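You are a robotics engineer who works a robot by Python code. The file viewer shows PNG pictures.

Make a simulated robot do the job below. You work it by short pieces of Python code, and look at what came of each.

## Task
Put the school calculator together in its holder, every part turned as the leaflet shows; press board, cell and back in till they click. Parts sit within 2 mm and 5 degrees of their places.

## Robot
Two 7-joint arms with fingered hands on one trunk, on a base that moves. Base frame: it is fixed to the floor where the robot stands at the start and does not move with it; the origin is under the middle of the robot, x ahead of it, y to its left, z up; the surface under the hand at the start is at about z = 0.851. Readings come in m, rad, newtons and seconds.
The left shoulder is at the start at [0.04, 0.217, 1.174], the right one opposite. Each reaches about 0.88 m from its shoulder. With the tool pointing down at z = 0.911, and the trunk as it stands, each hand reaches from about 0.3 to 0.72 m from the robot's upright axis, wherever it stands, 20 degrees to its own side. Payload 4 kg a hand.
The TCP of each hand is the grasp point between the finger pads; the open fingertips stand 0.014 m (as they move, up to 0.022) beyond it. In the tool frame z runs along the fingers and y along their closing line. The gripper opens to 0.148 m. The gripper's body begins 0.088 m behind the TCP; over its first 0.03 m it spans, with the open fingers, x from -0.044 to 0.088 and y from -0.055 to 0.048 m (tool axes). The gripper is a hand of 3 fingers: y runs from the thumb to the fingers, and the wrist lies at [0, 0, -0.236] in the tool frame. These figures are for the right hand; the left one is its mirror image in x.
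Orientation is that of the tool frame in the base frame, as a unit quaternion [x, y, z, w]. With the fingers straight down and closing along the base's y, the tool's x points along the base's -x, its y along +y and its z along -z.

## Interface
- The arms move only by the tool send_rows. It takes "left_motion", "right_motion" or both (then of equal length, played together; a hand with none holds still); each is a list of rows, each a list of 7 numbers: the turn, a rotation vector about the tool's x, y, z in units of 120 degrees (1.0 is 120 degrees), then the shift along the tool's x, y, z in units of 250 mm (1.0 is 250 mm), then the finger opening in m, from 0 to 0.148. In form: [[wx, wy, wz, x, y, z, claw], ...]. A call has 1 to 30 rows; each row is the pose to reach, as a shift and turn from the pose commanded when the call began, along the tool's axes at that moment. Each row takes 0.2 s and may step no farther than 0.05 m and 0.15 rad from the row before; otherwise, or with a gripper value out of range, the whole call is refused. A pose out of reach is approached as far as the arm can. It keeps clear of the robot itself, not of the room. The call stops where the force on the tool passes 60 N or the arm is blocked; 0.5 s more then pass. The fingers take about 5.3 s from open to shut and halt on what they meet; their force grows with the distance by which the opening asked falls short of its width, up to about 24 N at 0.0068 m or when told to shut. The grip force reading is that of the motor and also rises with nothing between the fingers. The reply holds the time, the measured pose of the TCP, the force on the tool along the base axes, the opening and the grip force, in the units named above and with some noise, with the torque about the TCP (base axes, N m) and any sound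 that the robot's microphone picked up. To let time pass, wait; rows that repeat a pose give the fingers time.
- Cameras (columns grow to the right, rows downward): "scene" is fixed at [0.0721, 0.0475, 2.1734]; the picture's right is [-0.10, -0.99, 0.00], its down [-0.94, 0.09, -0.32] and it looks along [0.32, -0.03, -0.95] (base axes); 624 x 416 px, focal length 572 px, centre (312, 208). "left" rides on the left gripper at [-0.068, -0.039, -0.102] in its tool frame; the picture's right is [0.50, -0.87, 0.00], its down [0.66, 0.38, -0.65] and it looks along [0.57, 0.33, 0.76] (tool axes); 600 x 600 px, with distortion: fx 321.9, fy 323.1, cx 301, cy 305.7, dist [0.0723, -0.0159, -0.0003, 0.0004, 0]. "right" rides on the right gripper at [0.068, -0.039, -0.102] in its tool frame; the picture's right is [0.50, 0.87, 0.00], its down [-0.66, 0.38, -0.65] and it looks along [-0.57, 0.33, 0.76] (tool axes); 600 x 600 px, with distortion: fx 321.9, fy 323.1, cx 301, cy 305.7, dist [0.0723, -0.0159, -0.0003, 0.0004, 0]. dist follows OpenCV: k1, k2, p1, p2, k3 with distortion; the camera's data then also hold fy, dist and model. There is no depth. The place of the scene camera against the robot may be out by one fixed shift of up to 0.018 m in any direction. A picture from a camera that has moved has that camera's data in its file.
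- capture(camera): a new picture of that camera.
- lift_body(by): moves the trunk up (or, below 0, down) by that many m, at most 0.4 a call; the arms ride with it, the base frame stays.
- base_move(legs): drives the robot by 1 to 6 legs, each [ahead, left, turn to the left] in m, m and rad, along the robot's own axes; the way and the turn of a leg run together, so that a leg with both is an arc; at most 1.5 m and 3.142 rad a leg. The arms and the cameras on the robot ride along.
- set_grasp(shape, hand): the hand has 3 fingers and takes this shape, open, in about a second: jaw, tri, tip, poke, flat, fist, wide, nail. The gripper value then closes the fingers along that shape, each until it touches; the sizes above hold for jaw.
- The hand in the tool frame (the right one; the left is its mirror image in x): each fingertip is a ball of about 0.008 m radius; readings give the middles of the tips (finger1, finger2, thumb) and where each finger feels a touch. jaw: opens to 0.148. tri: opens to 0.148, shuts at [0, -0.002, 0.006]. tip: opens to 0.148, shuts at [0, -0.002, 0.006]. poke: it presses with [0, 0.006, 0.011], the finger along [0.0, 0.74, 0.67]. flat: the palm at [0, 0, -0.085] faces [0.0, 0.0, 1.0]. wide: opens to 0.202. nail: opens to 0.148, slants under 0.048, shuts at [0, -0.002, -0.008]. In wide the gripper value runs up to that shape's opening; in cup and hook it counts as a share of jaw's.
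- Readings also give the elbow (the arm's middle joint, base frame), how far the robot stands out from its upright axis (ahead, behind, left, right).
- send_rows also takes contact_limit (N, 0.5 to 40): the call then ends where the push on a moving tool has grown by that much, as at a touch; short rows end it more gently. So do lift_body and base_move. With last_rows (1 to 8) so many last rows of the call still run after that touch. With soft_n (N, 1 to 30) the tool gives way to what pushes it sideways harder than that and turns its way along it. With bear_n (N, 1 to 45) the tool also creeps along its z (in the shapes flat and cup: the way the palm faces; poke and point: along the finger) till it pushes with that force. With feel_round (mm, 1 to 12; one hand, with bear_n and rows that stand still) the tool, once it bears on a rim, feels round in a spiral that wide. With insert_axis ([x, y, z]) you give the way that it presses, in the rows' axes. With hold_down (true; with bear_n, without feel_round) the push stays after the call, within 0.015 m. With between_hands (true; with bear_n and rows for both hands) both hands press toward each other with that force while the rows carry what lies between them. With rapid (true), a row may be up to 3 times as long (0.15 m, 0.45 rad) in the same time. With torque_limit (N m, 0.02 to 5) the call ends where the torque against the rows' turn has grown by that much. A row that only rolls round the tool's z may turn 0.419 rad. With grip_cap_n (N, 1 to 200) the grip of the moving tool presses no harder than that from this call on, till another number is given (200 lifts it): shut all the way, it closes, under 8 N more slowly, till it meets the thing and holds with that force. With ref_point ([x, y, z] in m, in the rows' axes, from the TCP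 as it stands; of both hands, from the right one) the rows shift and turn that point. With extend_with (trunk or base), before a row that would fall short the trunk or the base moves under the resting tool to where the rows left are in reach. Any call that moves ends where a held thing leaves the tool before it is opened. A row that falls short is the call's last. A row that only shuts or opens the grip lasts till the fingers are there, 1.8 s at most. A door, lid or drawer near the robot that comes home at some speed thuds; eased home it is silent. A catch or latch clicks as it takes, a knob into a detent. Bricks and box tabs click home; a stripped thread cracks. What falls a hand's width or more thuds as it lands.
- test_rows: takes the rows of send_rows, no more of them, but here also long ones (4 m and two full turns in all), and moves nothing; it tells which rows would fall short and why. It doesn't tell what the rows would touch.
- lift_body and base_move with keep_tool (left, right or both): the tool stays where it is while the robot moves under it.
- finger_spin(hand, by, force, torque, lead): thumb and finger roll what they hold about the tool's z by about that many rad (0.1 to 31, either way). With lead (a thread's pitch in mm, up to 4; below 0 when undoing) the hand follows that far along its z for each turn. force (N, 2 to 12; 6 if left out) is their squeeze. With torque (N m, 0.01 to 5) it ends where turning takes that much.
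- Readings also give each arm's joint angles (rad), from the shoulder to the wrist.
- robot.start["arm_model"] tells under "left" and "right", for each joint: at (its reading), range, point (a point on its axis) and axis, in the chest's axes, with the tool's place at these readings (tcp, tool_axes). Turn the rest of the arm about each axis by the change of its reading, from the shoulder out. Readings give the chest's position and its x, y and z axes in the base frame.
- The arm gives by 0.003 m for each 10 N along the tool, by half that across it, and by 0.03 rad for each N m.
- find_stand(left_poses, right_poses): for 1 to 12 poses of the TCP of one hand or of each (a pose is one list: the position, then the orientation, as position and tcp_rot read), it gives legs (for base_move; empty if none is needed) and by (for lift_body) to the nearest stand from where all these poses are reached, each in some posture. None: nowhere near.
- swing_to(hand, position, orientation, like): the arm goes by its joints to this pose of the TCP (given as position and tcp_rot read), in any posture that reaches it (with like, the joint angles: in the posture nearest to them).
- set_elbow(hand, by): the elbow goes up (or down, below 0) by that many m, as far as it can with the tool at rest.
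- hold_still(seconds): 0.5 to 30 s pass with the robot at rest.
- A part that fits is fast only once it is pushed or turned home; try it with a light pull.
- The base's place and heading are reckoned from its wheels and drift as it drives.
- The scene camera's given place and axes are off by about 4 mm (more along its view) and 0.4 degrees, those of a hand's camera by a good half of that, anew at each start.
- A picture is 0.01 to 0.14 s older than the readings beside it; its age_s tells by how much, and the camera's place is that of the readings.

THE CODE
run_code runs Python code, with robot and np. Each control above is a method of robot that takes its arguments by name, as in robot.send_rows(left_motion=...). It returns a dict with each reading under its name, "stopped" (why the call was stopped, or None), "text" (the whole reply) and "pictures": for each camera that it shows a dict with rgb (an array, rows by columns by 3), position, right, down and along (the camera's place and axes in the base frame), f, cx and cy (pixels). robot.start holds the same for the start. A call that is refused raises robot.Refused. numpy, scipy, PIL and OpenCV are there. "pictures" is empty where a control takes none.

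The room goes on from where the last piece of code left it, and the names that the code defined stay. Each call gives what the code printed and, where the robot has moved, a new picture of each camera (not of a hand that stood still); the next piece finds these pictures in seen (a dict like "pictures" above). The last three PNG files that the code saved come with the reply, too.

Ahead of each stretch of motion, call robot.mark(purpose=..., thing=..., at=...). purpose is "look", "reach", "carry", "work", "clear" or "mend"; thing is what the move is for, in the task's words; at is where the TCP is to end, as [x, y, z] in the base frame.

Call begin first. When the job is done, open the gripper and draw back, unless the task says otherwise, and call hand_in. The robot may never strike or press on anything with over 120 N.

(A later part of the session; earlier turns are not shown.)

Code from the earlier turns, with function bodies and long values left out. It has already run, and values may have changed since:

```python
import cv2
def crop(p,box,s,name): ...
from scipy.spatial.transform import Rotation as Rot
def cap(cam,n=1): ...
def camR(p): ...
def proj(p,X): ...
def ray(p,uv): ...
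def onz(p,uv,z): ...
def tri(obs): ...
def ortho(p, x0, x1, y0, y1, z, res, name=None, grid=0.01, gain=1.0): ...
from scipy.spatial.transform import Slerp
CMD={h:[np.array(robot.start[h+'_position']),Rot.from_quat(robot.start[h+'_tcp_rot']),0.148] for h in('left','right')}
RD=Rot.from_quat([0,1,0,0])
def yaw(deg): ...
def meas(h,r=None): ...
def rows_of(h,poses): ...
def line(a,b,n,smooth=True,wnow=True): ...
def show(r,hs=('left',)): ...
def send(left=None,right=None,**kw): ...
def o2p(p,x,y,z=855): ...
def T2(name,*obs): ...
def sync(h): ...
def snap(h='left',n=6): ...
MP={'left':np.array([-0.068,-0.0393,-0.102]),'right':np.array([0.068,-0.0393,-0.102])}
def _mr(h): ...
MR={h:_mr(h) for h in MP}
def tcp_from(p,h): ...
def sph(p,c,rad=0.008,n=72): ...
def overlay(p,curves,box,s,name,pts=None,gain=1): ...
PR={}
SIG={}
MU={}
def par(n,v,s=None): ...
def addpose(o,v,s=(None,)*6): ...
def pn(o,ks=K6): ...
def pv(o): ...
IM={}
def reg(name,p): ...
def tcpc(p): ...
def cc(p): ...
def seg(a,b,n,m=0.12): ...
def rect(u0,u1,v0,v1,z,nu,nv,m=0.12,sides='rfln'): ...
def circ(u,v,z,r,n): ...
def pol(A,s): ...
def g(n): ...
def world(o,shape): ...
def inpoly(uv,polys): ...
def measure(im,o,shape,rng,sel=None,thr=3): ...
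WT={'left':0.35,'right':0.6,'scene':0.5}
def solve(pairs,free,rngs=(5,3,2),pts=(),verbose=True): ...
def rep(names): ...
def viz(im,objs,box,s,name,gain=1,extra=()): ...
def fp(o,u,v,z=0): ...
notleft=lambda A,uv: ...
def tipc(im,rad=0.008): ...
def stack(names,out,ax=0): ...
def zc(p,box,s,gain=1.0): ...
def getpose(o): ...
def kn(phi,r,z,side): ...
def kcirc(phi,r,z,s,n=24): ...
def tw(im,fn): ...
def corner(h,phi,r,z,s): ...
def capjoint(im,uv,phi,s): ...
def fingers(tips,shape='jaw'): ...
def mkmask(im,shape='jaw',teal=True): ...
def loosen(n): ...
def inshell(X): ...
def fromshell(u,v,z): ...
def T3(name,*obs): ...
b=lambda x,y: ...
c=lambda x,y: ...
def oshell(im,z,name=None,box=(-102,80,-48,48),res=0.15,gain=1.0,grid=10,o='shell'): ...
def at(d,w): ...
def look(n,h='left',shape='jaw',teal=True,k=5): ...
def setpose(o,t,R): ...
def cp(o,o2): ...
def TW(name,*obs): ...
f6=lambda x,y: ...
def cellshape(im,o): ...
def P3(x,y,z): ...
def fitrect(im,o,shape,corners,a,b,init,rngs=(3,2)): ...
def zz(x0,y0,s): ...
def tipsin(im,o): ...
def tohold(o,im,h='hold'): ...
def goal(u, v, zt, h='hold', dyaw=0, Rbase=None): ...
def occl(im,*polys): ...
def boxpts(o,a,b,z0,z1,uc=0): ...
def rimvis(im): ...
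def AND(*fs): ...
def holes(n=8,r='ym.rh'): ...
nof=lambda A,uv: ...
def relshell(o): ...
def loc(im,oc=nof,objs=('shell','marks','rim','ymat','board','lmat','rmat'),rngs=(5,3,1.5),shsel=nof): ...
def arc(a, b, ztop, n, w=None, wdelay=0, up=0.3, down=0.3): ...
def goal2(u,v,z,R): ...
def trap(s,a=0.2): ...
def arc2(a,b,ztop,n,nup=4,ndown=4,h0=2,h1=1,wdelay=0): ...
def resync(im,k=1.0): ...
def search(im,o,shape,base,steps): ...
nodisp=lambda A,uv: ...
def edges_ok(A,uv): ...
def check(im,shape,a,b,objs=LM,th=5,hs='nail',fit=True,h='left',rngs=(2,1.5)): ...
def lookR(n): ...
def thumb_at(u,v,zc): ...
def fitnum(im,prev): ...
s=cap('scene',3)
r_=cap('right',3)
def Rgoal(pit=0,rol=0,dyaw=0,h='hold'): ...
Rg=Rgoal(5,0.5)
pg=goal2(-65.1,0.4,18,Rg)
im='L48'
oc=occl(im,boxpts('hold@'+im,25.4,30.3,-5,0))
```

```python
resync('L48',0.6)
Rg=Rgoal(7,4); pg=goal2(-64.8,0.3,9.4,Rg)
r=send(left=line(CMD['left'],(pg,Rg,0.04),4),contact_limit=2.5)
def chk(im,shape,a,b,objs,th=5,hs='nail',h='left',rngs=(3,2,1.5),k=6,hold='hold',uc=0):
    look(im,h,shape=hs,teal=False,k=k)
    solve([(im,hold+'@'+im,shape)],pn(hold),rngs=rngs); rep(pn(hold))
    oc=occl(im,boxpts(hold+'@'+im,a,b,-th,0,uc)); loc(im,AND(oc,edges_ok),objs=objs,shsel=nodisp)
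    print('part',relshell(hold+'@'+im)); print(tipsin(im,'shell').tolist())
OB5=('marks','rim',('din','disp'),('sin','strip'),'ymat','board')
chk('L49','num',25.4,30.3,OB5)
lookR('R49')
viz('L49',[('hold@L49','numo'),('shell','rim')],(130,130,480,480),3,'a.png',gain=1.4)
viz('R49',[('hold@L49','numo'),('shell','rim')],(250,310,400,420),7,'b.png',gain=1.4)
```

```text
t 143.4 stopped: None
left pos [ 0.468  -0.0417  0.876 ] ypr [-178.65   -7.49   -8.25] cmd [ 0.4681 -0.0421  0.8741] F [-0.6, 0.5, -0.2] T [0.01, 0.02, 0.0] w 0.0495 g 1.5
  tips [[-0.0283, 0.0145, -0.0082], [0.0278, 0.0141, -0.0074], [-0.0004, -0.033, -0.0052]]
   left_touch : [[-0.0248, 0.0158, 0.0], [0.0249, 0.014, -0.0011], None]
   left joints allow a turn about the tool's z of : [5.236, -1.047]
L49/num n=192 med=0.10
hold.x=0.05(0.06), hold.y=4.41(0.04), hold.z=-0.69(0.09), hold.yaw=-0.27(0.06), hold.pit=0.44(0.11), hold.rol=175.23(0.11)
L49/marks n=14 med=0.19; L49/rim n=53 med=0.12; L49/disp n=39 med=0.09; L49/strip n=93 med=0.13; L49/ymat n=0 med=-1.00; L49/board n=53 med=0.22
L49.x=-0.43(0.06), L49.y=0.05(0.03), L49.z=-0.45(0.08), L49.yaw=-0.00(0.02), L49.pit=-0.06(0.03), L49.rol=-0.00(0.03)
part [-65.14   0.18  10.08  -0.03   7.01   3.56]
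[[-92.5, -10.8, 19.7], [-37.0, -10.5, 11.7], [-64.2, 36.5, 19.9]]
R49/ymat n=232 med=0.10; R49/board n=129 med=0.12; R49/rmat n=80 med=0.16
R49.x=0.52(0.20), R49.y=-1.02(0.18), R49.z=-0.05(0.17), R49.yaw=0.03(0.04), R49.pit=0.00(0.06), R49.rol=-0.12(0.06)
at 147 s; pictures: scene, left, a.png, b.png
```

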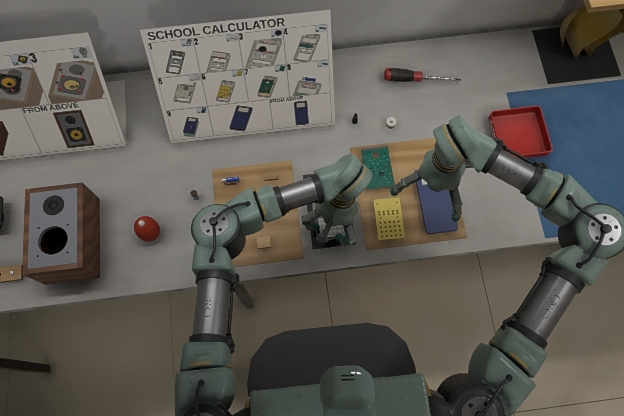

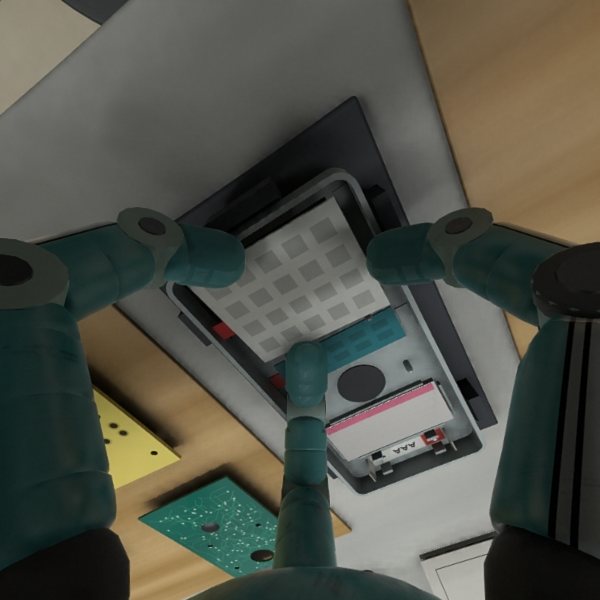

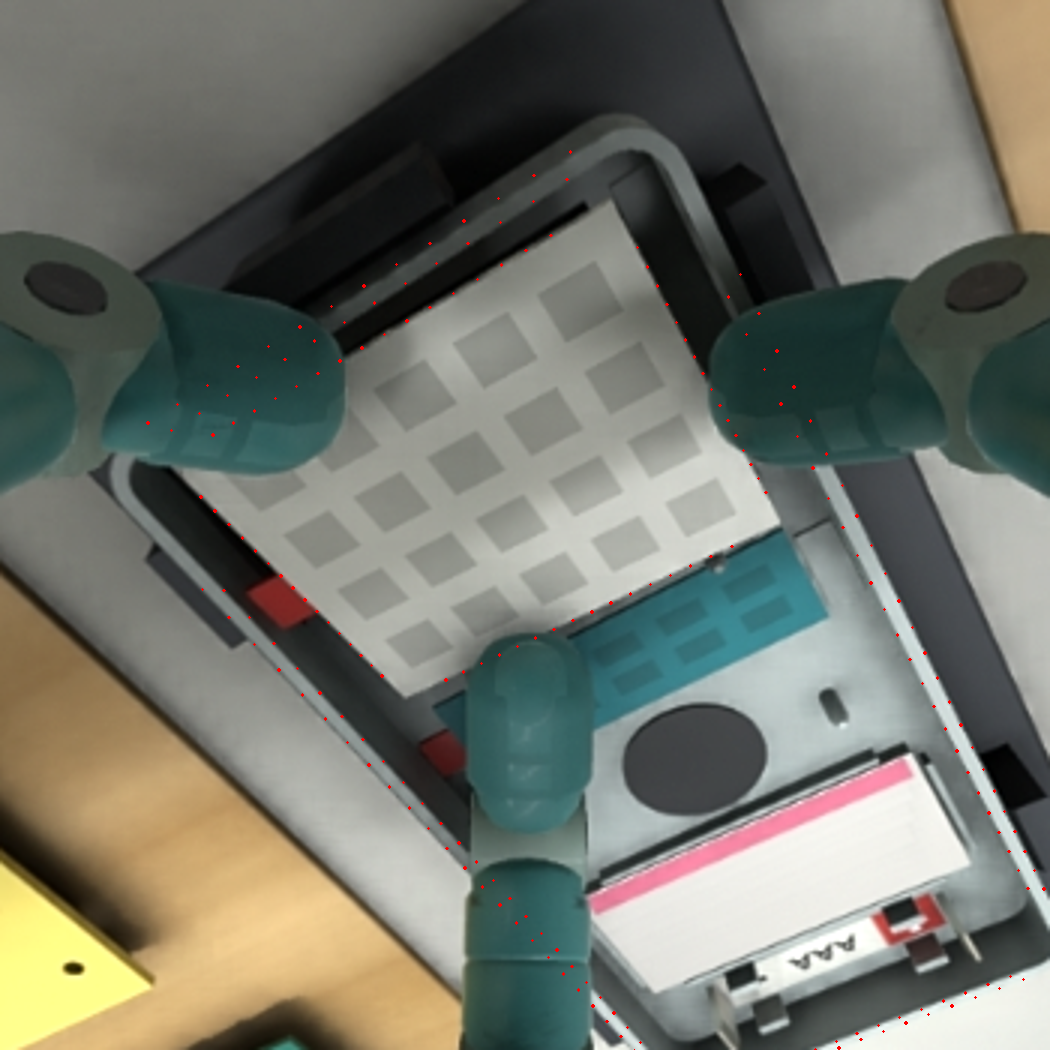

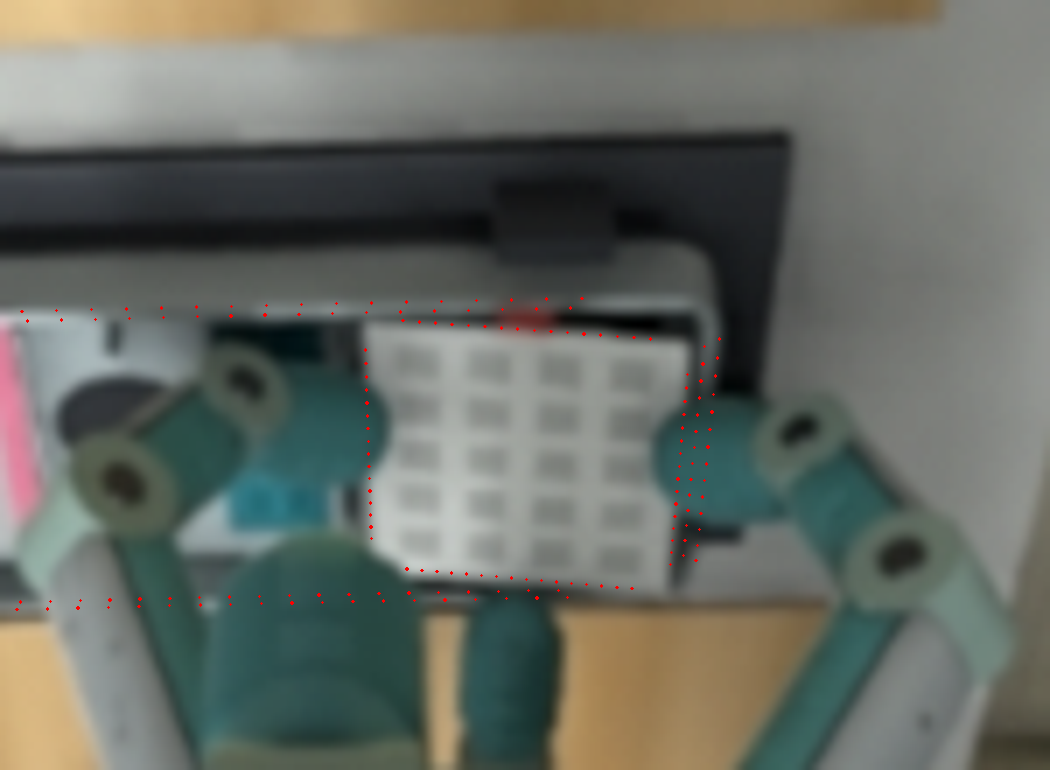

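```python
robot.mark(purpose='clear',thing='number keys',at=[0.469,-0.0425,0.882])
resync('L49',0.6)
p,R,w=CMD['left']; up=-R.apply([0,0,1])
r=send(left=[(p+up*0.0015+P3(0.2,0.1,0),R,0.0495),(p+up*0.003+P3(0.3,0.2,0),R,0.0535),(p+up*0.0045+P3(0.3,0.3,0),R,0.0535),(p+up*0.006+P3(0.3,0.4,0),R,0.058),(p+up*0.006+P3(0.3,0.4,0),R,0.058)])
look('L50','left',shape='nail',teal=False,k=6)
addpose('nin',[0]*6); setpose('nin',fromshell(-65.07,0,1.05),getpose('shell')[1])
lookR('R50')
viz('L50',[('nin','num'),('shell','rim')],(130,130,480,480),3,'a.png',gain=1.4)
viz('R50',[('nin','numo'),('shell','rim')],(250,310,400,420),7,'b.png',gain=1.4)
```

```text
t 148.1 stopped: None
left pos [ 0.471  -0.0416  0.8811] ypr [-178.88   -7.51   -8.35] cmd [ 0.469  -0.0427  0.8804] F [1.2, -0.2, 0.1] T [0.01, -0.03, 0.0] w 0.0572 g 0.0
  tips [[-0.0319, 0.0191, -0.002], [0.0326, 0.0189, -0.0021], [-0.0001, -0.0365, -0.0021]]
   left joints allow a turn about the tool's z of : [5.236, -1.047]
R50/ymat n=232 med=0.11; R50/board n=129 med=0.12; R50/rmat n=80 med=0.18
R50.x=0.47(0.20), R50.y=-1.03(0.18), R50.z=-0.07(0.17), R50.yaw=0.02(0.04), R50.pit=0.00(0.06), R50.rol=-0.13(0.06)
at 148 s; pictures: scene, left, a.png, b.png
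```

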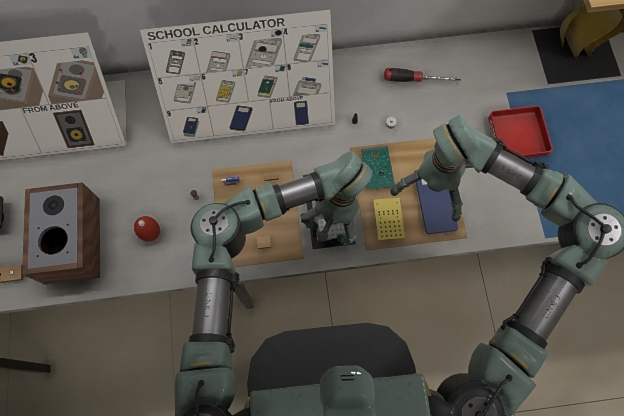

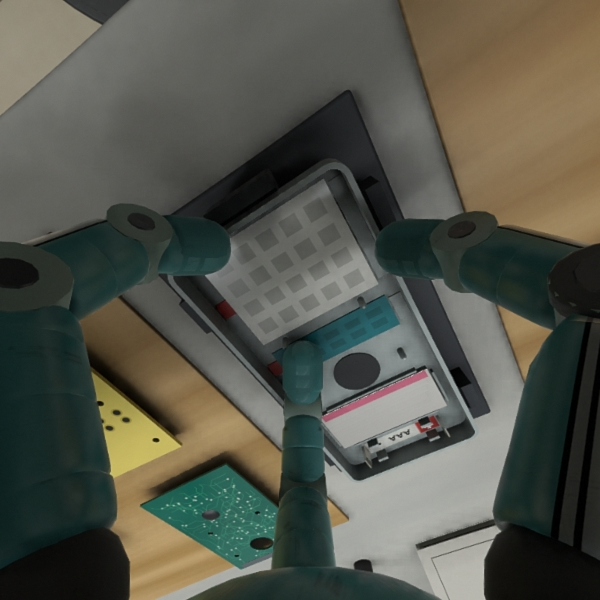

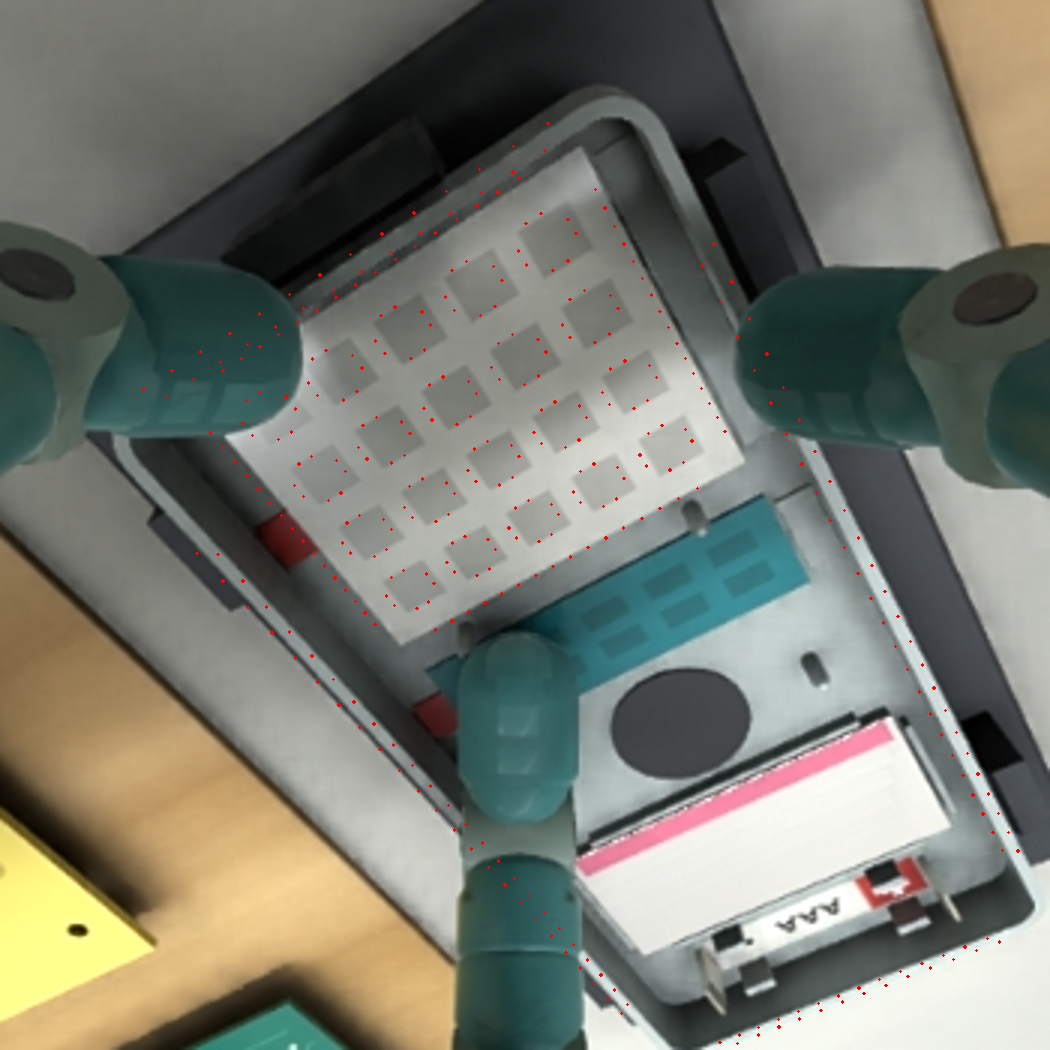

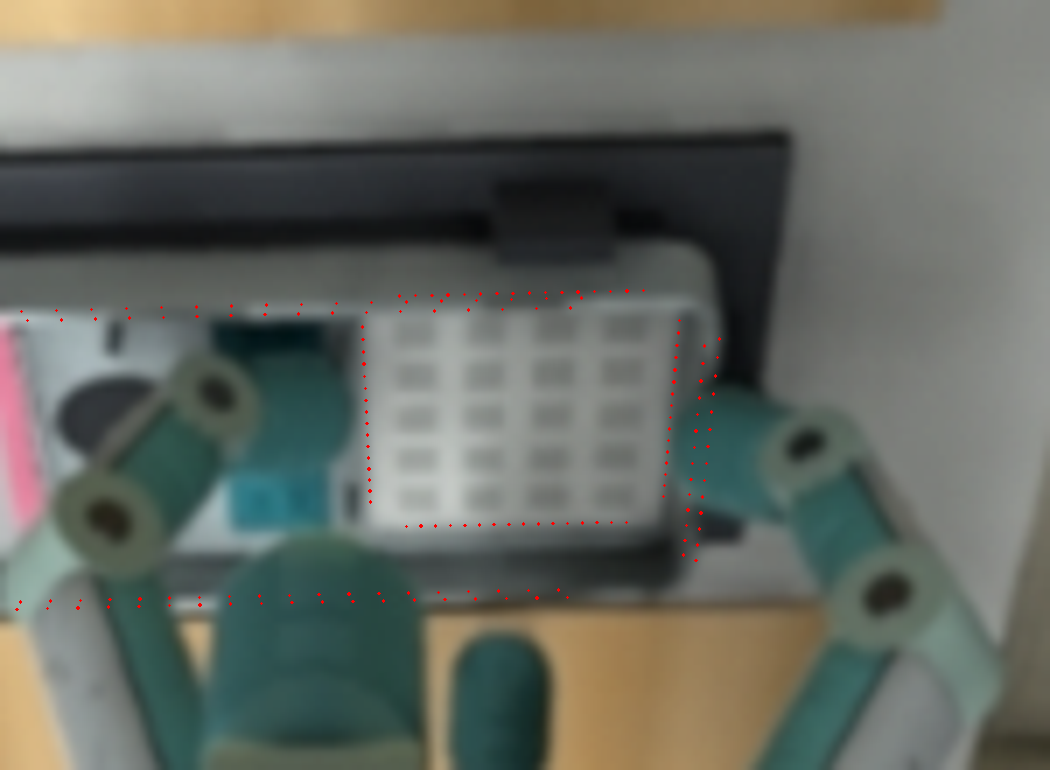

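```python
loc('L50',edges_ok,objs=OB5,shsel=nodisp)
solve([('L50','nin','num')],pn('nin'),rngs=(3,2,1.5)); print(relshell('nin')); print(tipsin('L50','shell'))
print(relshell('sin'),relshell('din'))
print(list(IM.keys()))
print({k:round(float(v),2) for k,v in PR.items() if not (k[0] in 'LRS' and k[1].isdigit())})
```

```text
L50/marks n=15 med=0.23; L50/rim n=64 med=0.13; L50/disp n=47 med=0.09; L50/strip n=102 med=0.15; L50/ymat n=4 med=0.09; L50/board n=57 med=0.18
L50.x=0.04(0.05), L50.y=-0.71(0.03), L50.z=0.05(0.07), L50.yaw=0.05(0.02), L50.pit=-0.07(0.03), L50.rol=-0.03(0.03)
L50/num n=213 med=0.12
[-64.57   0.1    0.34  -0.48   0.42  -0.34]
[[-94.5 -14.5  19.7]
 [-30.5 -14.7  11.5]
 [-61.6  40.3  23.7]]
[-24.18   0.26   1.07  -0.09   0.     0.  ] [31.76 -0.55  2.5  -0.1   0.16 -0.01]
['L1', 'L2', 'R0', 'S0', 'L3', 'L4', 'L5', 'L6', 'R6', 'L7', 'R7', 'L8', 'L9', 'L10', 'L11', 'L12', 'R12', 'S1', 'L13', 'L14', 'L15', 'L16', 'L17', 'L18', 'L19', 'L20', 'L21', 'R21', 'L22', 'L23', 'R23', 'L24', 'L25', 'L26', 'L27', 'L28', 'L29', 'L30', 'L31', 'L32', 'L33', 'L34', 'L35', 'L36', 'L37', 'R37', 'L38', 'L39', 'L40', 'L41', 'R41', 'L42', 'L43', 'L44', 'L45', 'L46', 'L47', 'L48', 'R48', 'L49', 'R49', 'L50', 'R50']
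{'mleft.x': 2.68, 'mleft.y': 2.21, 'mleft.z': 5.15, 'mleft.yaw': -0.02, 'mleft.pit': -0.03, 'mleft.rol': -0.06, 'mright.x': 5.08, 'mright.y': 1.0, 'mright.z': -0.44, 'mright.yaw': 0.04, 'mright.pit': 0.07, 'mright.rol': -0.09, 'sh.rn': 9.38, 'sh.d0': 21.23, 'sh.d1': 42.93, 'sh.dw': 28.88, 'sh.f0': -30.73, 'sh.f1': -17.25, 'sh.fw': 27.74, 'sh.n0': -87.83, 'sh.n1': -42.31, 'sh.nw': 27.74, 'di.a': 15.55, 'di.b': 31.6, 'nu.a': 25.37, 'nu.b': 30.26, 'nu.pu': 11.32, 'nu.pv': 11.02, 'nu.su': 3.43, 'nu.sv': 3.65, 'lm.a': 127.63, 'lm.b': 99.9, 'dk.r': 12.0, 'shell.x': 533.01, 'shell.y': -45.19, 'shell.z': 864.72, 'shell.yaw': 1.51, 'shell.pit': 0.0, 'shell.rol': 0.0, 'disp.x': 534.19, 'disp.y': 175.16, 'disp.z': 863.54, 'disp.yaw': 1.46, 'disp.pit': -0.39, 'disp.rol': 13.41, 'num.x': 451.43, 'num.y': 118.06, 'num.z': 866.33, 'num.yaw': 1.52, 'num.pit': 0.0, 'num.rol': 0.0, 'lmat.x': 528.53, 'lmat.y': 129.89, 'lmat.z': 853.17, 'lmat.yaw': 1.48, 'lmat.pit': 0.0, 'lmat.rol': 0.0, 'disc.x': 587.07, 'disc.y': 129.53, 'disc.z': 858.18, 'disc.yaw': 0.0, 'disc.pit': 0.0, 'disc.rol': 0.0, 'k.ro': 78.48, 'k.zo': -16.79, 'k.rn': 55.51, 'k.zn': -16.51, 'k.rnt': 53.31, 'k.znt': -18.7, 'k.rho': 8.01, 'k.h': 7.93, 'rim.u0': -95.3, 'rim.u1': 71.26, 'rim.w': 39.1, 'rim.t': 2.21, 'rim.h': 9.98, 'd5.x': 539.38, 'd5.y': 175.36, 'd5.z': 863.62, 'd5.yaw': 0.09, 'd5.pit': 3.64, 'd5.rol': 11.37, 'd6.x': 539.8, 'd6.y': 177.17, 'd6.z': 862.99, 'd6.yaw': -2.94, 'd6.pit': 25.4, 'd6.rol': -0.13, 'ce.r': 5.3, 'ce.l0': -21.44, 'ce.l1': 21.5, 'ce.b': 11.5, 'cell.x': 616.52, 'cell.y': 186.77, 'cell.z': 868.54, 'cell.yaw': 1.79, 'cell.pit': 0.0, 'cell.rol': 0.0, 'st.a': 9.09, 'st.b': 30.01, 'st.pu': 6.5, 'st.pv': 11.03, 'st.su': 2.0, 'st.sv': 3.67, 'strip.x': 452.38, 'strip.y': 194.37, 'strip.z': 858.2, 'strip.yaw':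 97.51, 'strip.pit': 0.0, 'strip.rol': 0.0, 'd8.x': 551.75, 'd8.y': 176.24, 'd8.z': 856.21, 'd8.yaw': -0.98, 'd8.pit': -0.14, 'd8.rol': -0.07, 'd9.x': 551.88, 'd9.y': 176.86, 'd9.z': 856.2, 'd9.yaw': -0.83, 'd9.pit': 0.02, 'd9.rol': -0.12, 'd10.x': 552.7, 'd10.y': 176.23, 'd10.z': 856.16, 'd10.yaw': -0.55, 'd10.pit': 0.77, 'd10.rol': -0.27, 'hold.x': 0.05, 'hold.y': 4.41, 'hold.z': -0.69, 'hold.yaw': -0.27, 'hold.pit': 0.44, 'hold.rol': 175.23, 'ym.u0': -90.32, 'ym.u1': 12.08, 'ym.w': 32.24, 'ym.rd': 1.71, 'ym.rh': 1.51, 'ym.v1': 24.0, 'ym.u2': -36.63, 'ym.v2': 20.0, 'ym.un': -65.07, 'ym.uf': -23.95, 'bo.u0': -90.3, 'bo.u1': 19.22, 'bo.w': 33.96, 'bo.rb': 8.48, 'bo.ub': -2.25, 'bo.rh': 1.45, 'rm.a': 135.63, 'rm.b': 123.22, 'hp.u0': -106.0, 'hp.u1': 82.0, 'hp.w': 50.5, 'hp.z': -11.0, 'rd.v': -33.46, 'rd.r': 1.84, 'rd.l0': 54.14, 'rd.l1': 64.07, 'rd.lv0': 10.4, 'rd.lv1': 19.5, 'ymat.x': 517.68, 'ymat.y': -187.05, 'ymat.z': 863.74, 'ymat.yaw': -1.15, 'ymat.pit': 0.0, 'ymat.rol': 0.0, 'board.x': 649.83, 'board.y': -176.83, 'board.z': 863.08, 'board.yaw': 1.5, 'board.pit': 0.0, 'board.rol': 0.0, 'rmat.x': 546.32, 'rmat.y': -241.91, 'rmat.z': 852.6, 'rmat.yaw': 1.59, 'rmat.pit': 0.0, 'rmat.rol': 0.0, 'din.x': 564.77, 'din.y': -44.9, 'din.z': 867.22, 'din.yaw': 1.41, 'din.pit': 0.16, 'din.rol': -0.01, 'kin.x': 533.12, 'kin.y': -44.98, 'kin.z': 865.62, 'kin.yaw': 1.51, 'kin.pit': 0.0, 'kin.rol': 0.0, 'tmp.x': 533.56, 'tmp.y': -45.56, 'tmp.z': 864.82, 'tmp.yaw': 1.51, 'tmp.pit': -1.52, 'tmp.rol': -2.46, 's27.x': 451.92, 's27.y': 189.34, 's27.z': 858.12, 's27.yaw': 94.81, 's27.pit': 0.14, 's27.rol': 0.11, 's31.x': 452.01, 's31.y': 198.06, 's31.z': 858.2, 's31.yaw': 96.29, 's31.pit': 0.0, 's31.rol': 0.0, 'sin.x': 508.84, 'sin.y': -45.58, 'sin.z': 865.79, 'sin.yaw': 1.43, 'sin.pit':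 0.0, 'sin.rol': 0.0, 'seat.x': 509.02, 'seat.y': -45.83, 'seat.z': 865.72, 'seat.yaw': 1.51, 'seat.pit': 0.0, 'seat.rol': 0.0, 'n44.x': 451.76, 'n44.y': 121.28, 'n44.z': 867.81, 'n44.yaw': 1.69, 'n44.pit': -0.23, 'n44.rol': -8.74, 'n45.x': 451.89, 'n45.y': 121.51, 'n45.z': 867.06, 'n45.yaw': 1.85, 'n45.pit': -0.27, 'n45.rol': -5.62, 'nin.x': 468.46, 'nin.y': -46.8, 'nin.z': 865.06, 'nin.yaw': 1.03, 'nin.pit': 0.42, 'nin.rol': -0.34}
at 148 s; pictures: none, as the robot has not moved
```

```python
t,R=getpose('ymat'); c=t+R.apply([-0.039,0,0])
for n in IM:
    p=cc(n); uv=proj(p,c); d=p['position']-c
    if 0<uv[0]<600 and 0<uv[1]<600: print(n,np.round(uv),np.round(d*1000),'elev %.0f'%np.degrees(np.arctan2(d[2],np.hypot(*d[:2]))))
```

```text
L1 [397. 419.] [ 92. 420. 236.] elev 29
L2 [422. 581.] [ 94. 390. 170.] elev 23
R0 [149. 164.] [-175.   80.  354.] elev 61
S0 [389. 218.] [-397.  236. 1308.] elev 71
L6 [434. 573.] [ 85. 402. 156.] elev 21
R6 [150. 165.] [-175.   79.  354.] elev 62
L7 [437. 541.] [ 90. 427. 106.] elev 14
R7 [149. 164.] [-174.   80.  353.] elev 62
L8 [431. 560.] [107. 428.  88.] elev 11
L9 [429. 567.] [104. 428.  86.] elev 11
L10 [429. 568.] [104. 428.  85.] elev 11
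L11 [417. 520.] [104. 428. 125.] elev 16
L12 [301. 439.] [113. 209. 120.] elev 27
R12 [318. 269.] [  15. -163.  239.] elev 56
S1 [389. 218.] [-397.  236. 1308.] elev 71
L13 [302. 457.] [115. 209. 107.] elev 24
L14 [302. 463.] [114. 208. 103.] elev 23
L15 [302. 463.] [114. 208. 103.] elev 23
L19 [585. 370.] [129. 145. 106.] elev 29
L20 [594. 382.] [128. 144. 100.] elev 27
L21 [592. 379.] [128. 144. 101.] elev 28
R21 [318. 267.] [  15. -162.  240.] elev 56
L22 [585. 374.] [127. 142. 102.] elev 28
L23 [ 76. 411.] [ 13. 204. 103.] elev 27
R23 [318. 268.] [  15. -163.  240.] elev 56
L36 [374. 436.] [ 56. 208. 109.] elev 27
L37 [374. 440.] [ 56. 207. 106.] elev 26
R37 [318. 268.] [  15. -163.  240.] elev 56
L38 [388. 438.] [ 68. 213.  96.] elev 23
L39 [394. 439.] [ 63. 211.  94.] elev 23
L40 [302. 433.] [ 75. 226.  92.] elev 21
L41 [313. 431.] [ 68. 226.  92.] elev 21
R41 [318. 268.] [  15. -163.  240.] elev 56
L48 [ 78. 402.] [-68. 171. 124.] elev 34
R48 [318. 268.] [  15. -163.  240.] elev 56
L49 [ 61. 429.] [-63. 166. 120.] elev 34
R49 [318. 268.] [  15. -163.  240.] elev 56
L50 [ 64. 416.] [-60. 166. 126.] elev 36
R50 [318. 268.] [  15. -163.  240.] elev 56
at 148 s; pictures: none, as the robot has not moved
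```

```python
def crop(n,X,hw,hh,s,gain=1):
    uv=proj(cc(n),X); b=(int(uv[0]-hw),int(uv[1]-hh),int(uv[0]+hw),int(uv[1]+hh)); print(n,b); return zc(cc(n),b,s,gain)
stack([crop('L40',c,80,30,8),crop('L14',c,80,30,8),crop('L9',c,80,30,8)],'a.png')
stack([crop('L36',c,80,50,7),zc(cc('L48'),(70,340,230,480),7)],'b.png')
zc(cc('R50'),(80,220,400,320),4.5).save('c.png')
```

```text
L40 (222, 403, 382, 463)
L14 (221, 432, 381, 492)
L9 (348, 537, 508, 597)
L36 (294, 386, 454, 486)
at 148 s; pictures: a.png, b.png, c.png
```

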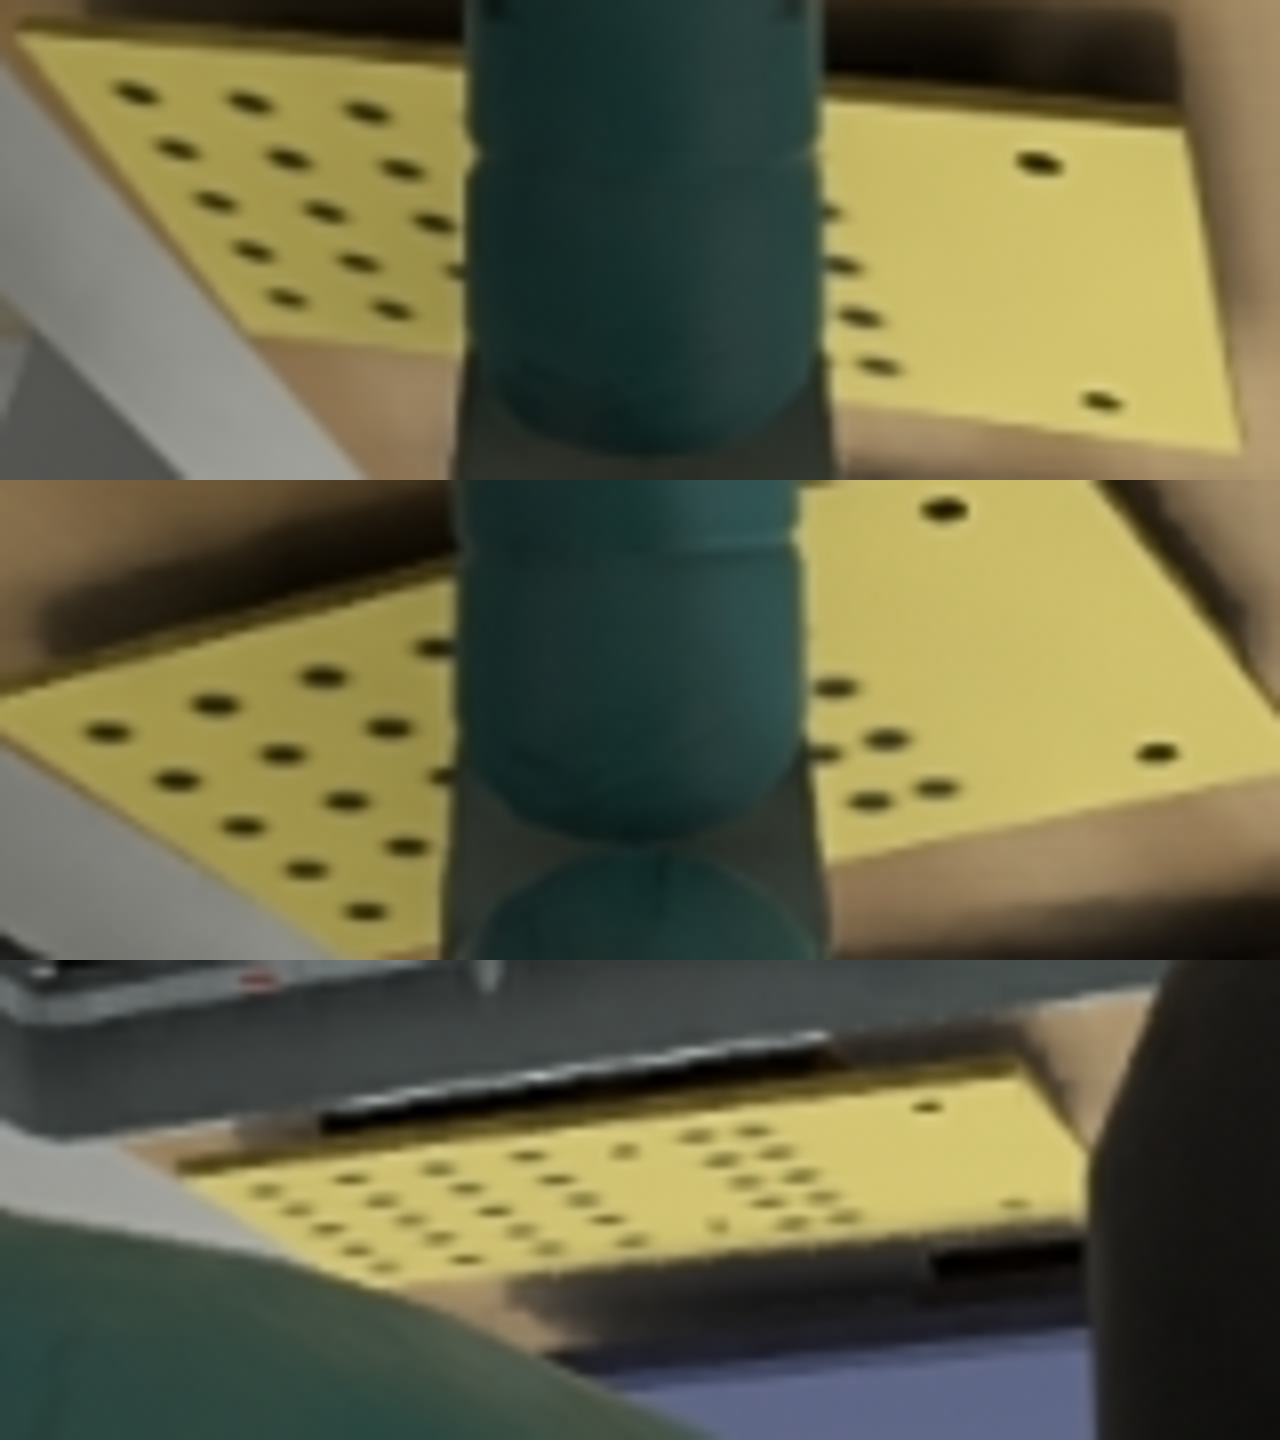

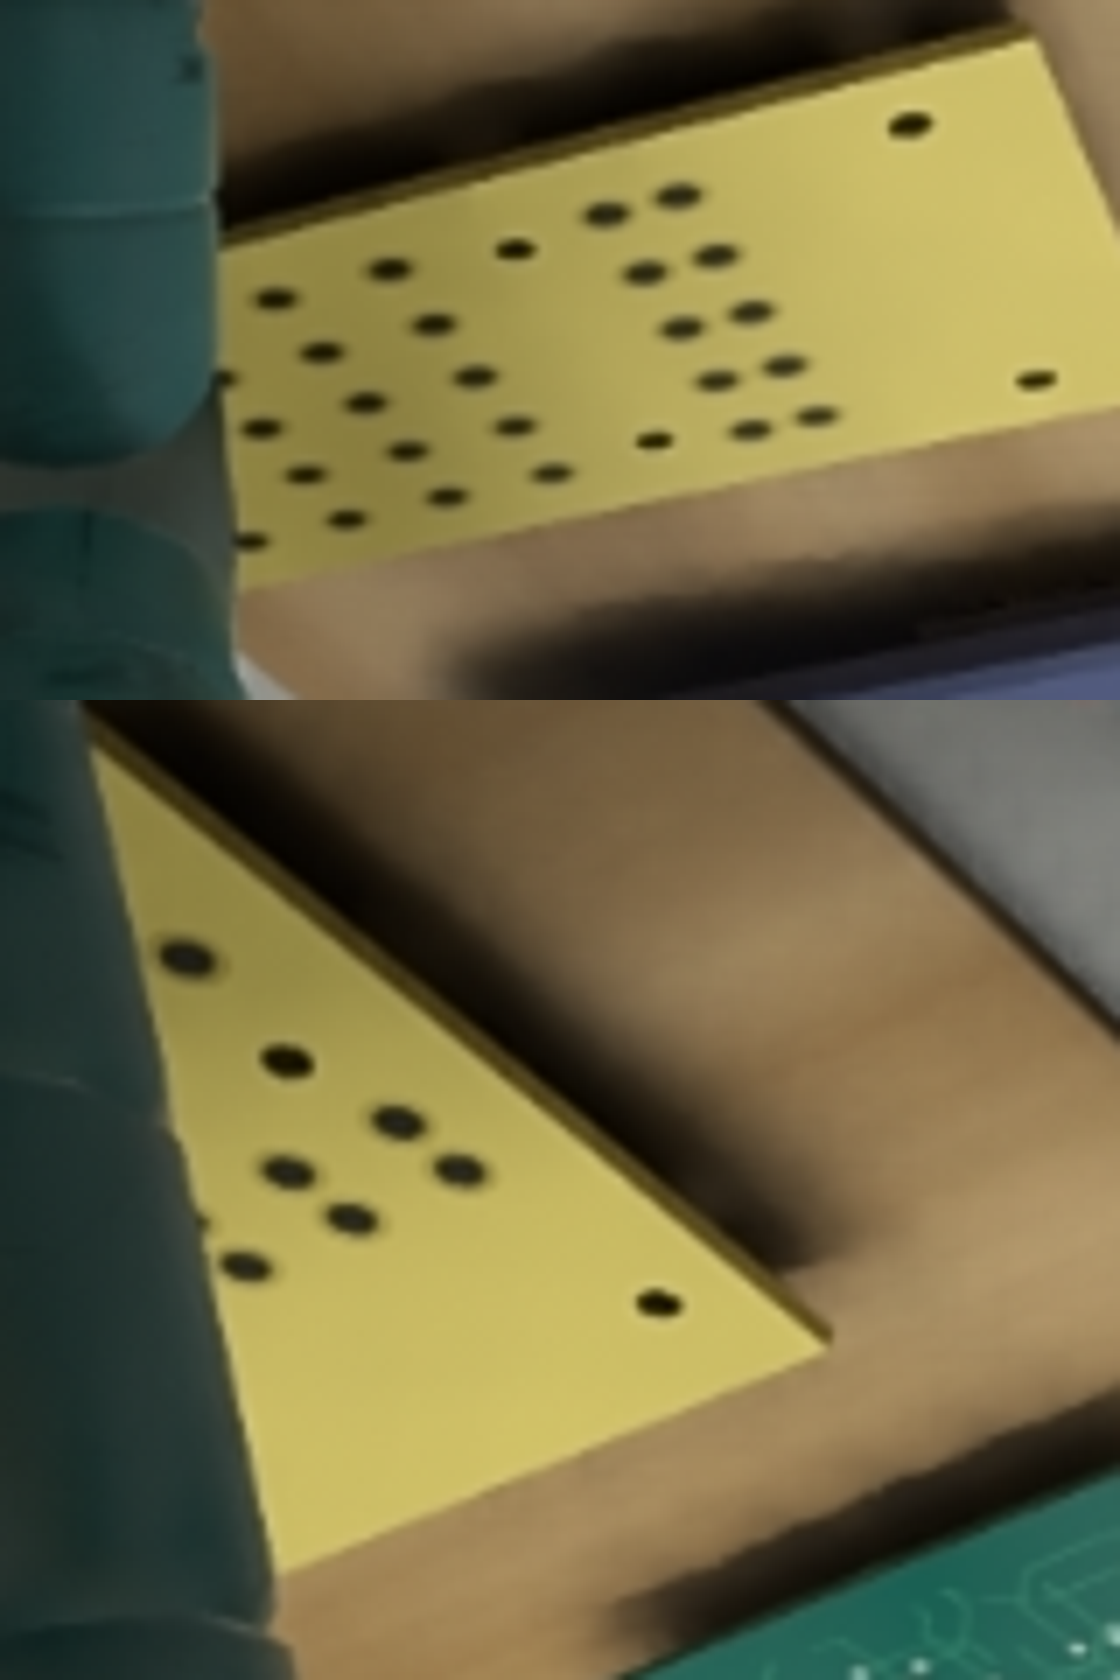

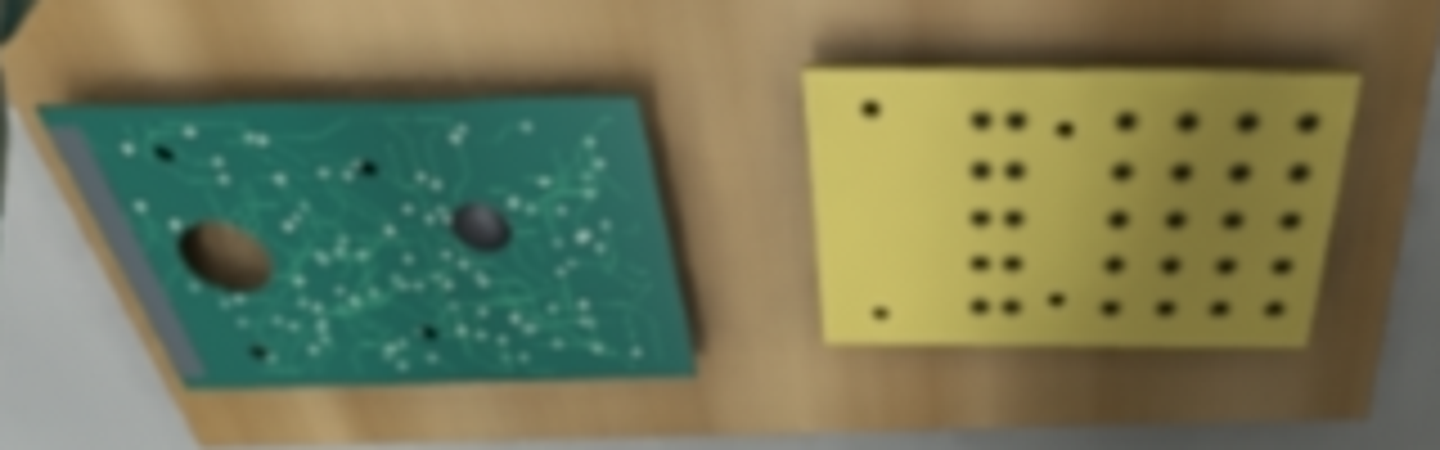

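```python
print({k:(SIG[k],MU[k]) for k in PR if k.startswith('mright') or k.startswith('R50')}, WT)
def prof(im,o,a,b,zs,n=40):
    t,R=getpose(o); p=cc(im); out=[]
    for z in zs:
        X=t+R.apply(np.linspace([a[0],a[1],z],[b[0],b[1],z],n)/1000); uv=proj(p,X).astype(np.float32)
        out.append(cv2.remap(p['rgb'].astype(np.float32),uv[None,:,0],uv[None,:,1],cv2.INTER_CUBIC)[0].mean(0))
    return np.array(out)
zs=np.arange(1.5,-5,-0.25)
A=prof('L48','ymat',(-40,32.24),(-5,32.24),zs); B=prof('L48','board',(-80,33.96),(-10,33.96),zs)
for z,a,b in zip(zs,A,B): print(z,np.round(a),np.round(b))
viz('R50',[],(0,130,600,450),2.3,'a.png',extra=tipc('R50'))
```

```text
{'mright.x': (3, 0.0), 'mright.y': (3, 0.0), 'mright.z': (3, 0.0), 'mright.yaw': (0.3, 0.0), 'mright.pit': (0.3, 0.0), 'mright.rol': (0.3, 0.0), 'R50.x': (0.8, 0.0), 'R50.y': (0.8, 0.0), 'R50.z': (0.8, 0.0), 'R50.yaw': (0.12, 0.0), 'R50.pit': (0.12, 0.0), 'R50.rol': (0.12, 0.0)} {'left': 0.35, 'right': 0.6, 'scene': 0.5}
1.5 [185. 172.  91.] [48. 90. 78.]
1.25 [187. 174.  94.] [49. 89. 78.]
1.0 [189. 176.  98.] [50. 89. 78.]
0.75 [187. 174. 100.] [50. 88. 77.]
0.5 [176. 163.  93.] [50. 85. 74.]
0.25 [154. 140.  76.] [48. 80. 69.]
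0.0 [124. 111.  51.] [44. 73. 62.]
-0.25 [97. 84. 30.] [40. 65. 54.]
-0.5 [83. 70. 21.] [36. 58. 47.]
-0.75 [79. 66. 22.] [34. 51. 41.]
-1.0 [80. 68. 27.] [31. 46. 36.]
-1.25 [81. 68. 32.] [30. 41. 31.]
-1.5 [73. 62. 31.] [28. 36. 27.]
-1.75 [60. 50. 22.] [26. 32. 23.]
-2.0 [43. 34. 11.] [25. 29. 20.]
-2.25 [28. 20.  3.] [25. 27. 19.]
-2.5 [20. 13.  1.] [25. 27. 19.]
-2.75 [18. 12.  2.] [26. 27. 19.]
-3.0 [18. 13.  4.] [27. 28. 19.]
-3.25 [19. 14.  5.] [28. 28. 20.]
-3.5 [20. 15.  7.] [29. 29. 21.]
-3.75 [21. 16.  8.] [30. 29. 21.]
-4.0 [22. 17.  9.] [31. 30. 22.]
-4.25 [23. 17.  9.] [32. 31. 23.]
-4.5 [24. 18. 10.] [34. 32. 24.]
-4.75 [25. 19. 10.] [35. 33. 25.]
at 148 s; pictures: a.png
```

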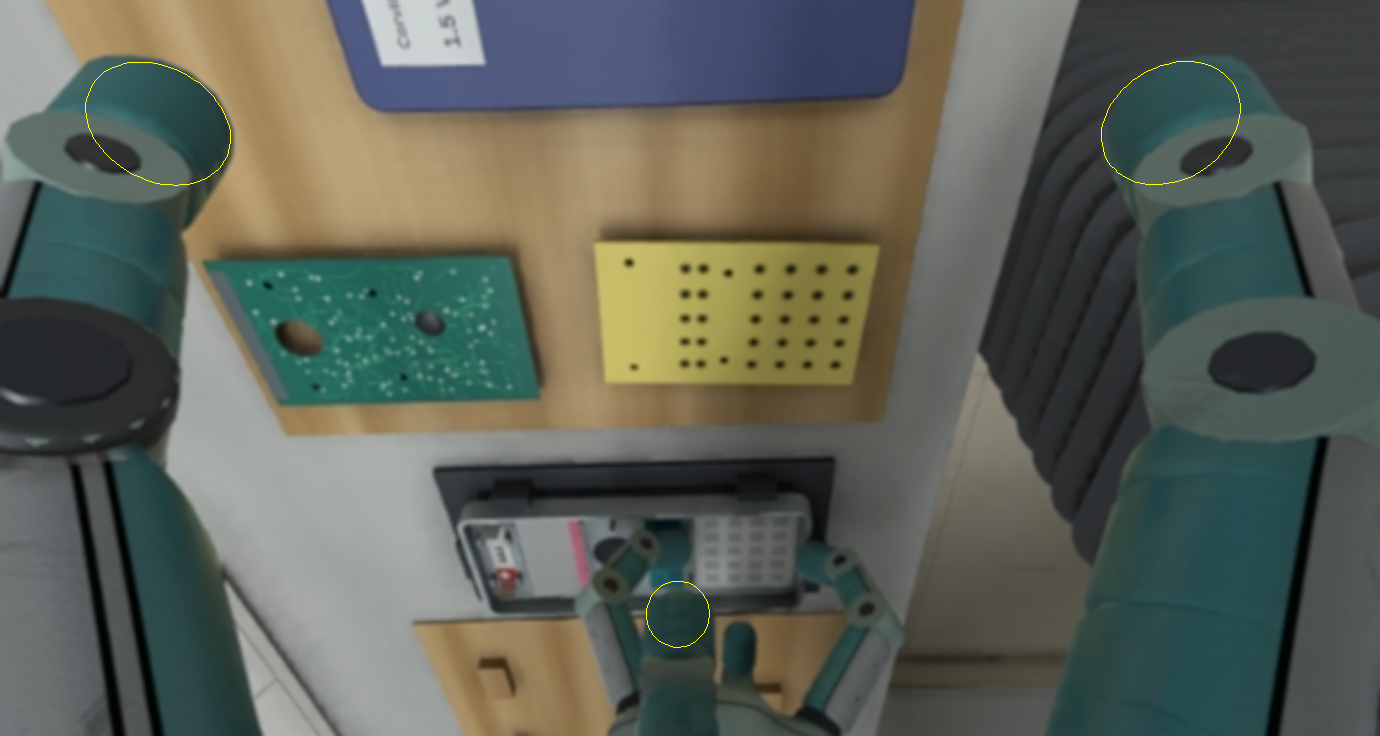

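```python
def fakecam(h,p,R):
    q=dict(cc('L50' if h=='left' else 'R50')); mt,mR=getpose('m'+h)
    q['position']=p+R.apply(MP[h]+mt); q['right'],q['down'],q['along']=MR[h]@(R*mR).as_matrix().T; return q
Cn=np.array([fromshell(u,v,10) for u,v in((-95,39),(-95,-39),(71,-39),(71,39))])
for P_,yw in((P3(616,187,925),91.8),(P3(600,165,925),110),(P3(590,150,925),115)):
    print(np.round(proj(fakecam('left',P_,yaw(yw)),Cn)).tolist(), np.round(proj(fakecam('left',P_,yaw(yw)),P3(616,187,868))))
def pinch(o,c,half,pit=-8,reff=7.6,rol=0,yw=90):
    t,Ro=getpose(o); R=Ro*Rot.from_euler('YX',[pit,rol],degrees=True)*yaw(yw); r=(half+reff)/np.cos(np.radians(30))
    return t+Ro.apply(np.array(c)/1000)-R.apply([0,r/2000,0.006]),R
pm,Rm=pinch('ymat',(-39.12,0,-0.7),32.24); print(pm)
resync('L50',0.7); sync('right')
Lp=arc2(CMD['left'],(P3(600,165,925),yaw(110),0.04),0.93,17,nup=4,ndown=4,h0=2,h1=0,wdelay=4)
a=CMD['right']; sl=Slerp([0,1],Rot.concatenate([a[1],Rm])); Rp=[]
for i in range(1,18):
    h=trap((i-1)/12,0.3); p=a[0]*(1-h)+pm*h; p[2]=a[0][2]+(pm[2]-a[0][2])*trap(i/17,0.35); Rp.append((p,sl(min(h,1)),0.086))
print(np.round([q[0]*1000 for q in Rp]))
print(robot.test_rows(left_motion=rows_of('left',Lp),right_motion=rows_of('right',Rp))['text'][:600])
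```

```text
[[237.0, 461.0], [278.0, 488.0], [423.0, 455.0], [396.0, 417.0]] [302. 220.]
[[154.0, 432.0], [191.0, 470.0], [351.0, 454.0], [341.0, 410.0]] [329. 170.]
[[134.0, 415.0], [170.0, 458.0], [339.0, 448.0], [335.0, 401.0]] [356. 133.]
[ 0.5005 -0.1867  0.8722]
[[ 497. -266. 1001.]
 [ 497. -264.  998.]
 [ 498. -260.  993.]
 [ 498. -254.  986.]
 [ 498. -245.  977.]
 [ 499. -236.  966.]
 [ 499. -226.  955.]
 [ 499. -217.  943.]
 [ 500. -207.  931.]
 [ 500. -198.  919.]
 [ 500. -192.  908.]
 [ 500. -188.  897.]
 [ 501. -187.  888.]
 [ 501. -187.  881.]
 [ 501. -187.  876.]
 [ 501. -187.  873.]
 [ 501. -187.  872.]]
every row is in reach
left fingertips at the last pose, as now bent (base frame): [[0.571, 0.188, 0.927], [0.593, 0.127, 0.927], [0.634, 0.178, 0.927]]
right fingertips at the last pose, as now bent (base frame): [[0.46, -0.257, 0.859], [0.462, -0.115, 0.859], [0.583, -0.189, 0.876]]
at 148 s; pictures: scene
```

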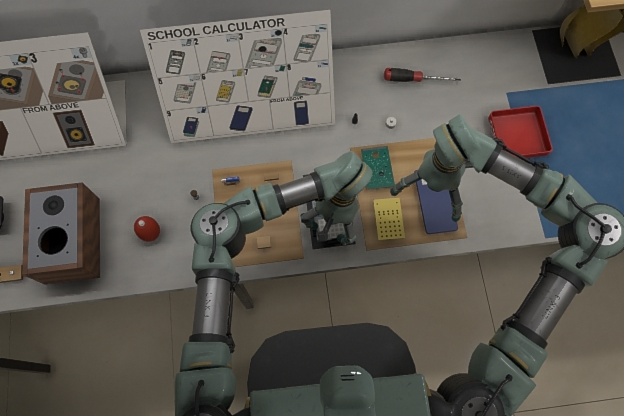

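```python
Lp=arc2(CMD['left'],(P3(595,155,925),yaw(115),0.04),0.925,17,nup=4,ndown=4,h0=2,h1=0,wdelay=4)
robot.mark(purpose='reach',thing='rubber mat',at=list(map(float,pm)))
r=send(left=Lp,right=Rp)
look('R51','right',teal=False,k=10); look('L51','left',shape='nail',teal=False,k=8)
loc('R51',edges_ok,objs=('ymat','rim','rmat',('nin','num'))); print(tipsin('R51','ymat'))
viz('R51',[('ymat','ymat'),('shell','rim'),('board','board')],(0,0,600,600),2,'a.png',extra=tipc('R51'))
```

```text
t 152.5 stopped: None
left pos [0.5951 0.1547 0.9258] ypr [115.07  -0.51   0.05] cmd [0.595 0.155 0.925] F [0.3, 0.6, 0.7] T [-0.02, 0.04, 0.01] w 0.0394 g 0.0
  tips [[-0.0237, 0.0138, -0.0082], [0.0244, 0.0146, -0.0076], [-0.0002, -0.0282, -0.0082]]
right pos [ 0.501  -0.1864  0.8704] ypr [89.11  0.02 -7.87] cmd [ 0.5005 -0.1867  0.8722] F [-0.2, -1.2, 2.7] T [0.0, 0.08, 0.02] w 0.0868 g 0.0
  tips [[0.0457, 0.0256, 0.0062], [-0.0448, 0.0253, 0.0063], [0.001, -0.0508, 0.0061]]
   right_touch : [[0.0429, 0.0309, 0.0152], [-0.0432, 0.0306, 0.0147], None]
   left joints allow a turn about the tool's z of : [3.665, -2.618]
   right joints allow a turn about the tool's z of : [2.618, -4.014]
R51/ymat n=216 med=0.19; R51/rim n=16 med=0.52; R51/rmat n=23 med=0.46; R51/num n=159 med=0.14
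R51.x=0.27(0.04), R51.y=-0.07(0.06), R51.z=0.67(0.10), R51.yaw=-0.16(0.02), R51.pit=-0.14(0.06), R51.rol=-0.51(0.03)
[[-41.1 -45.5  -0.9]
 [-40.9  45.   -1.7]
 [ 34.5  -0.6   9.4]]
at 152 s; pictures: scene, right, left, a.png
```

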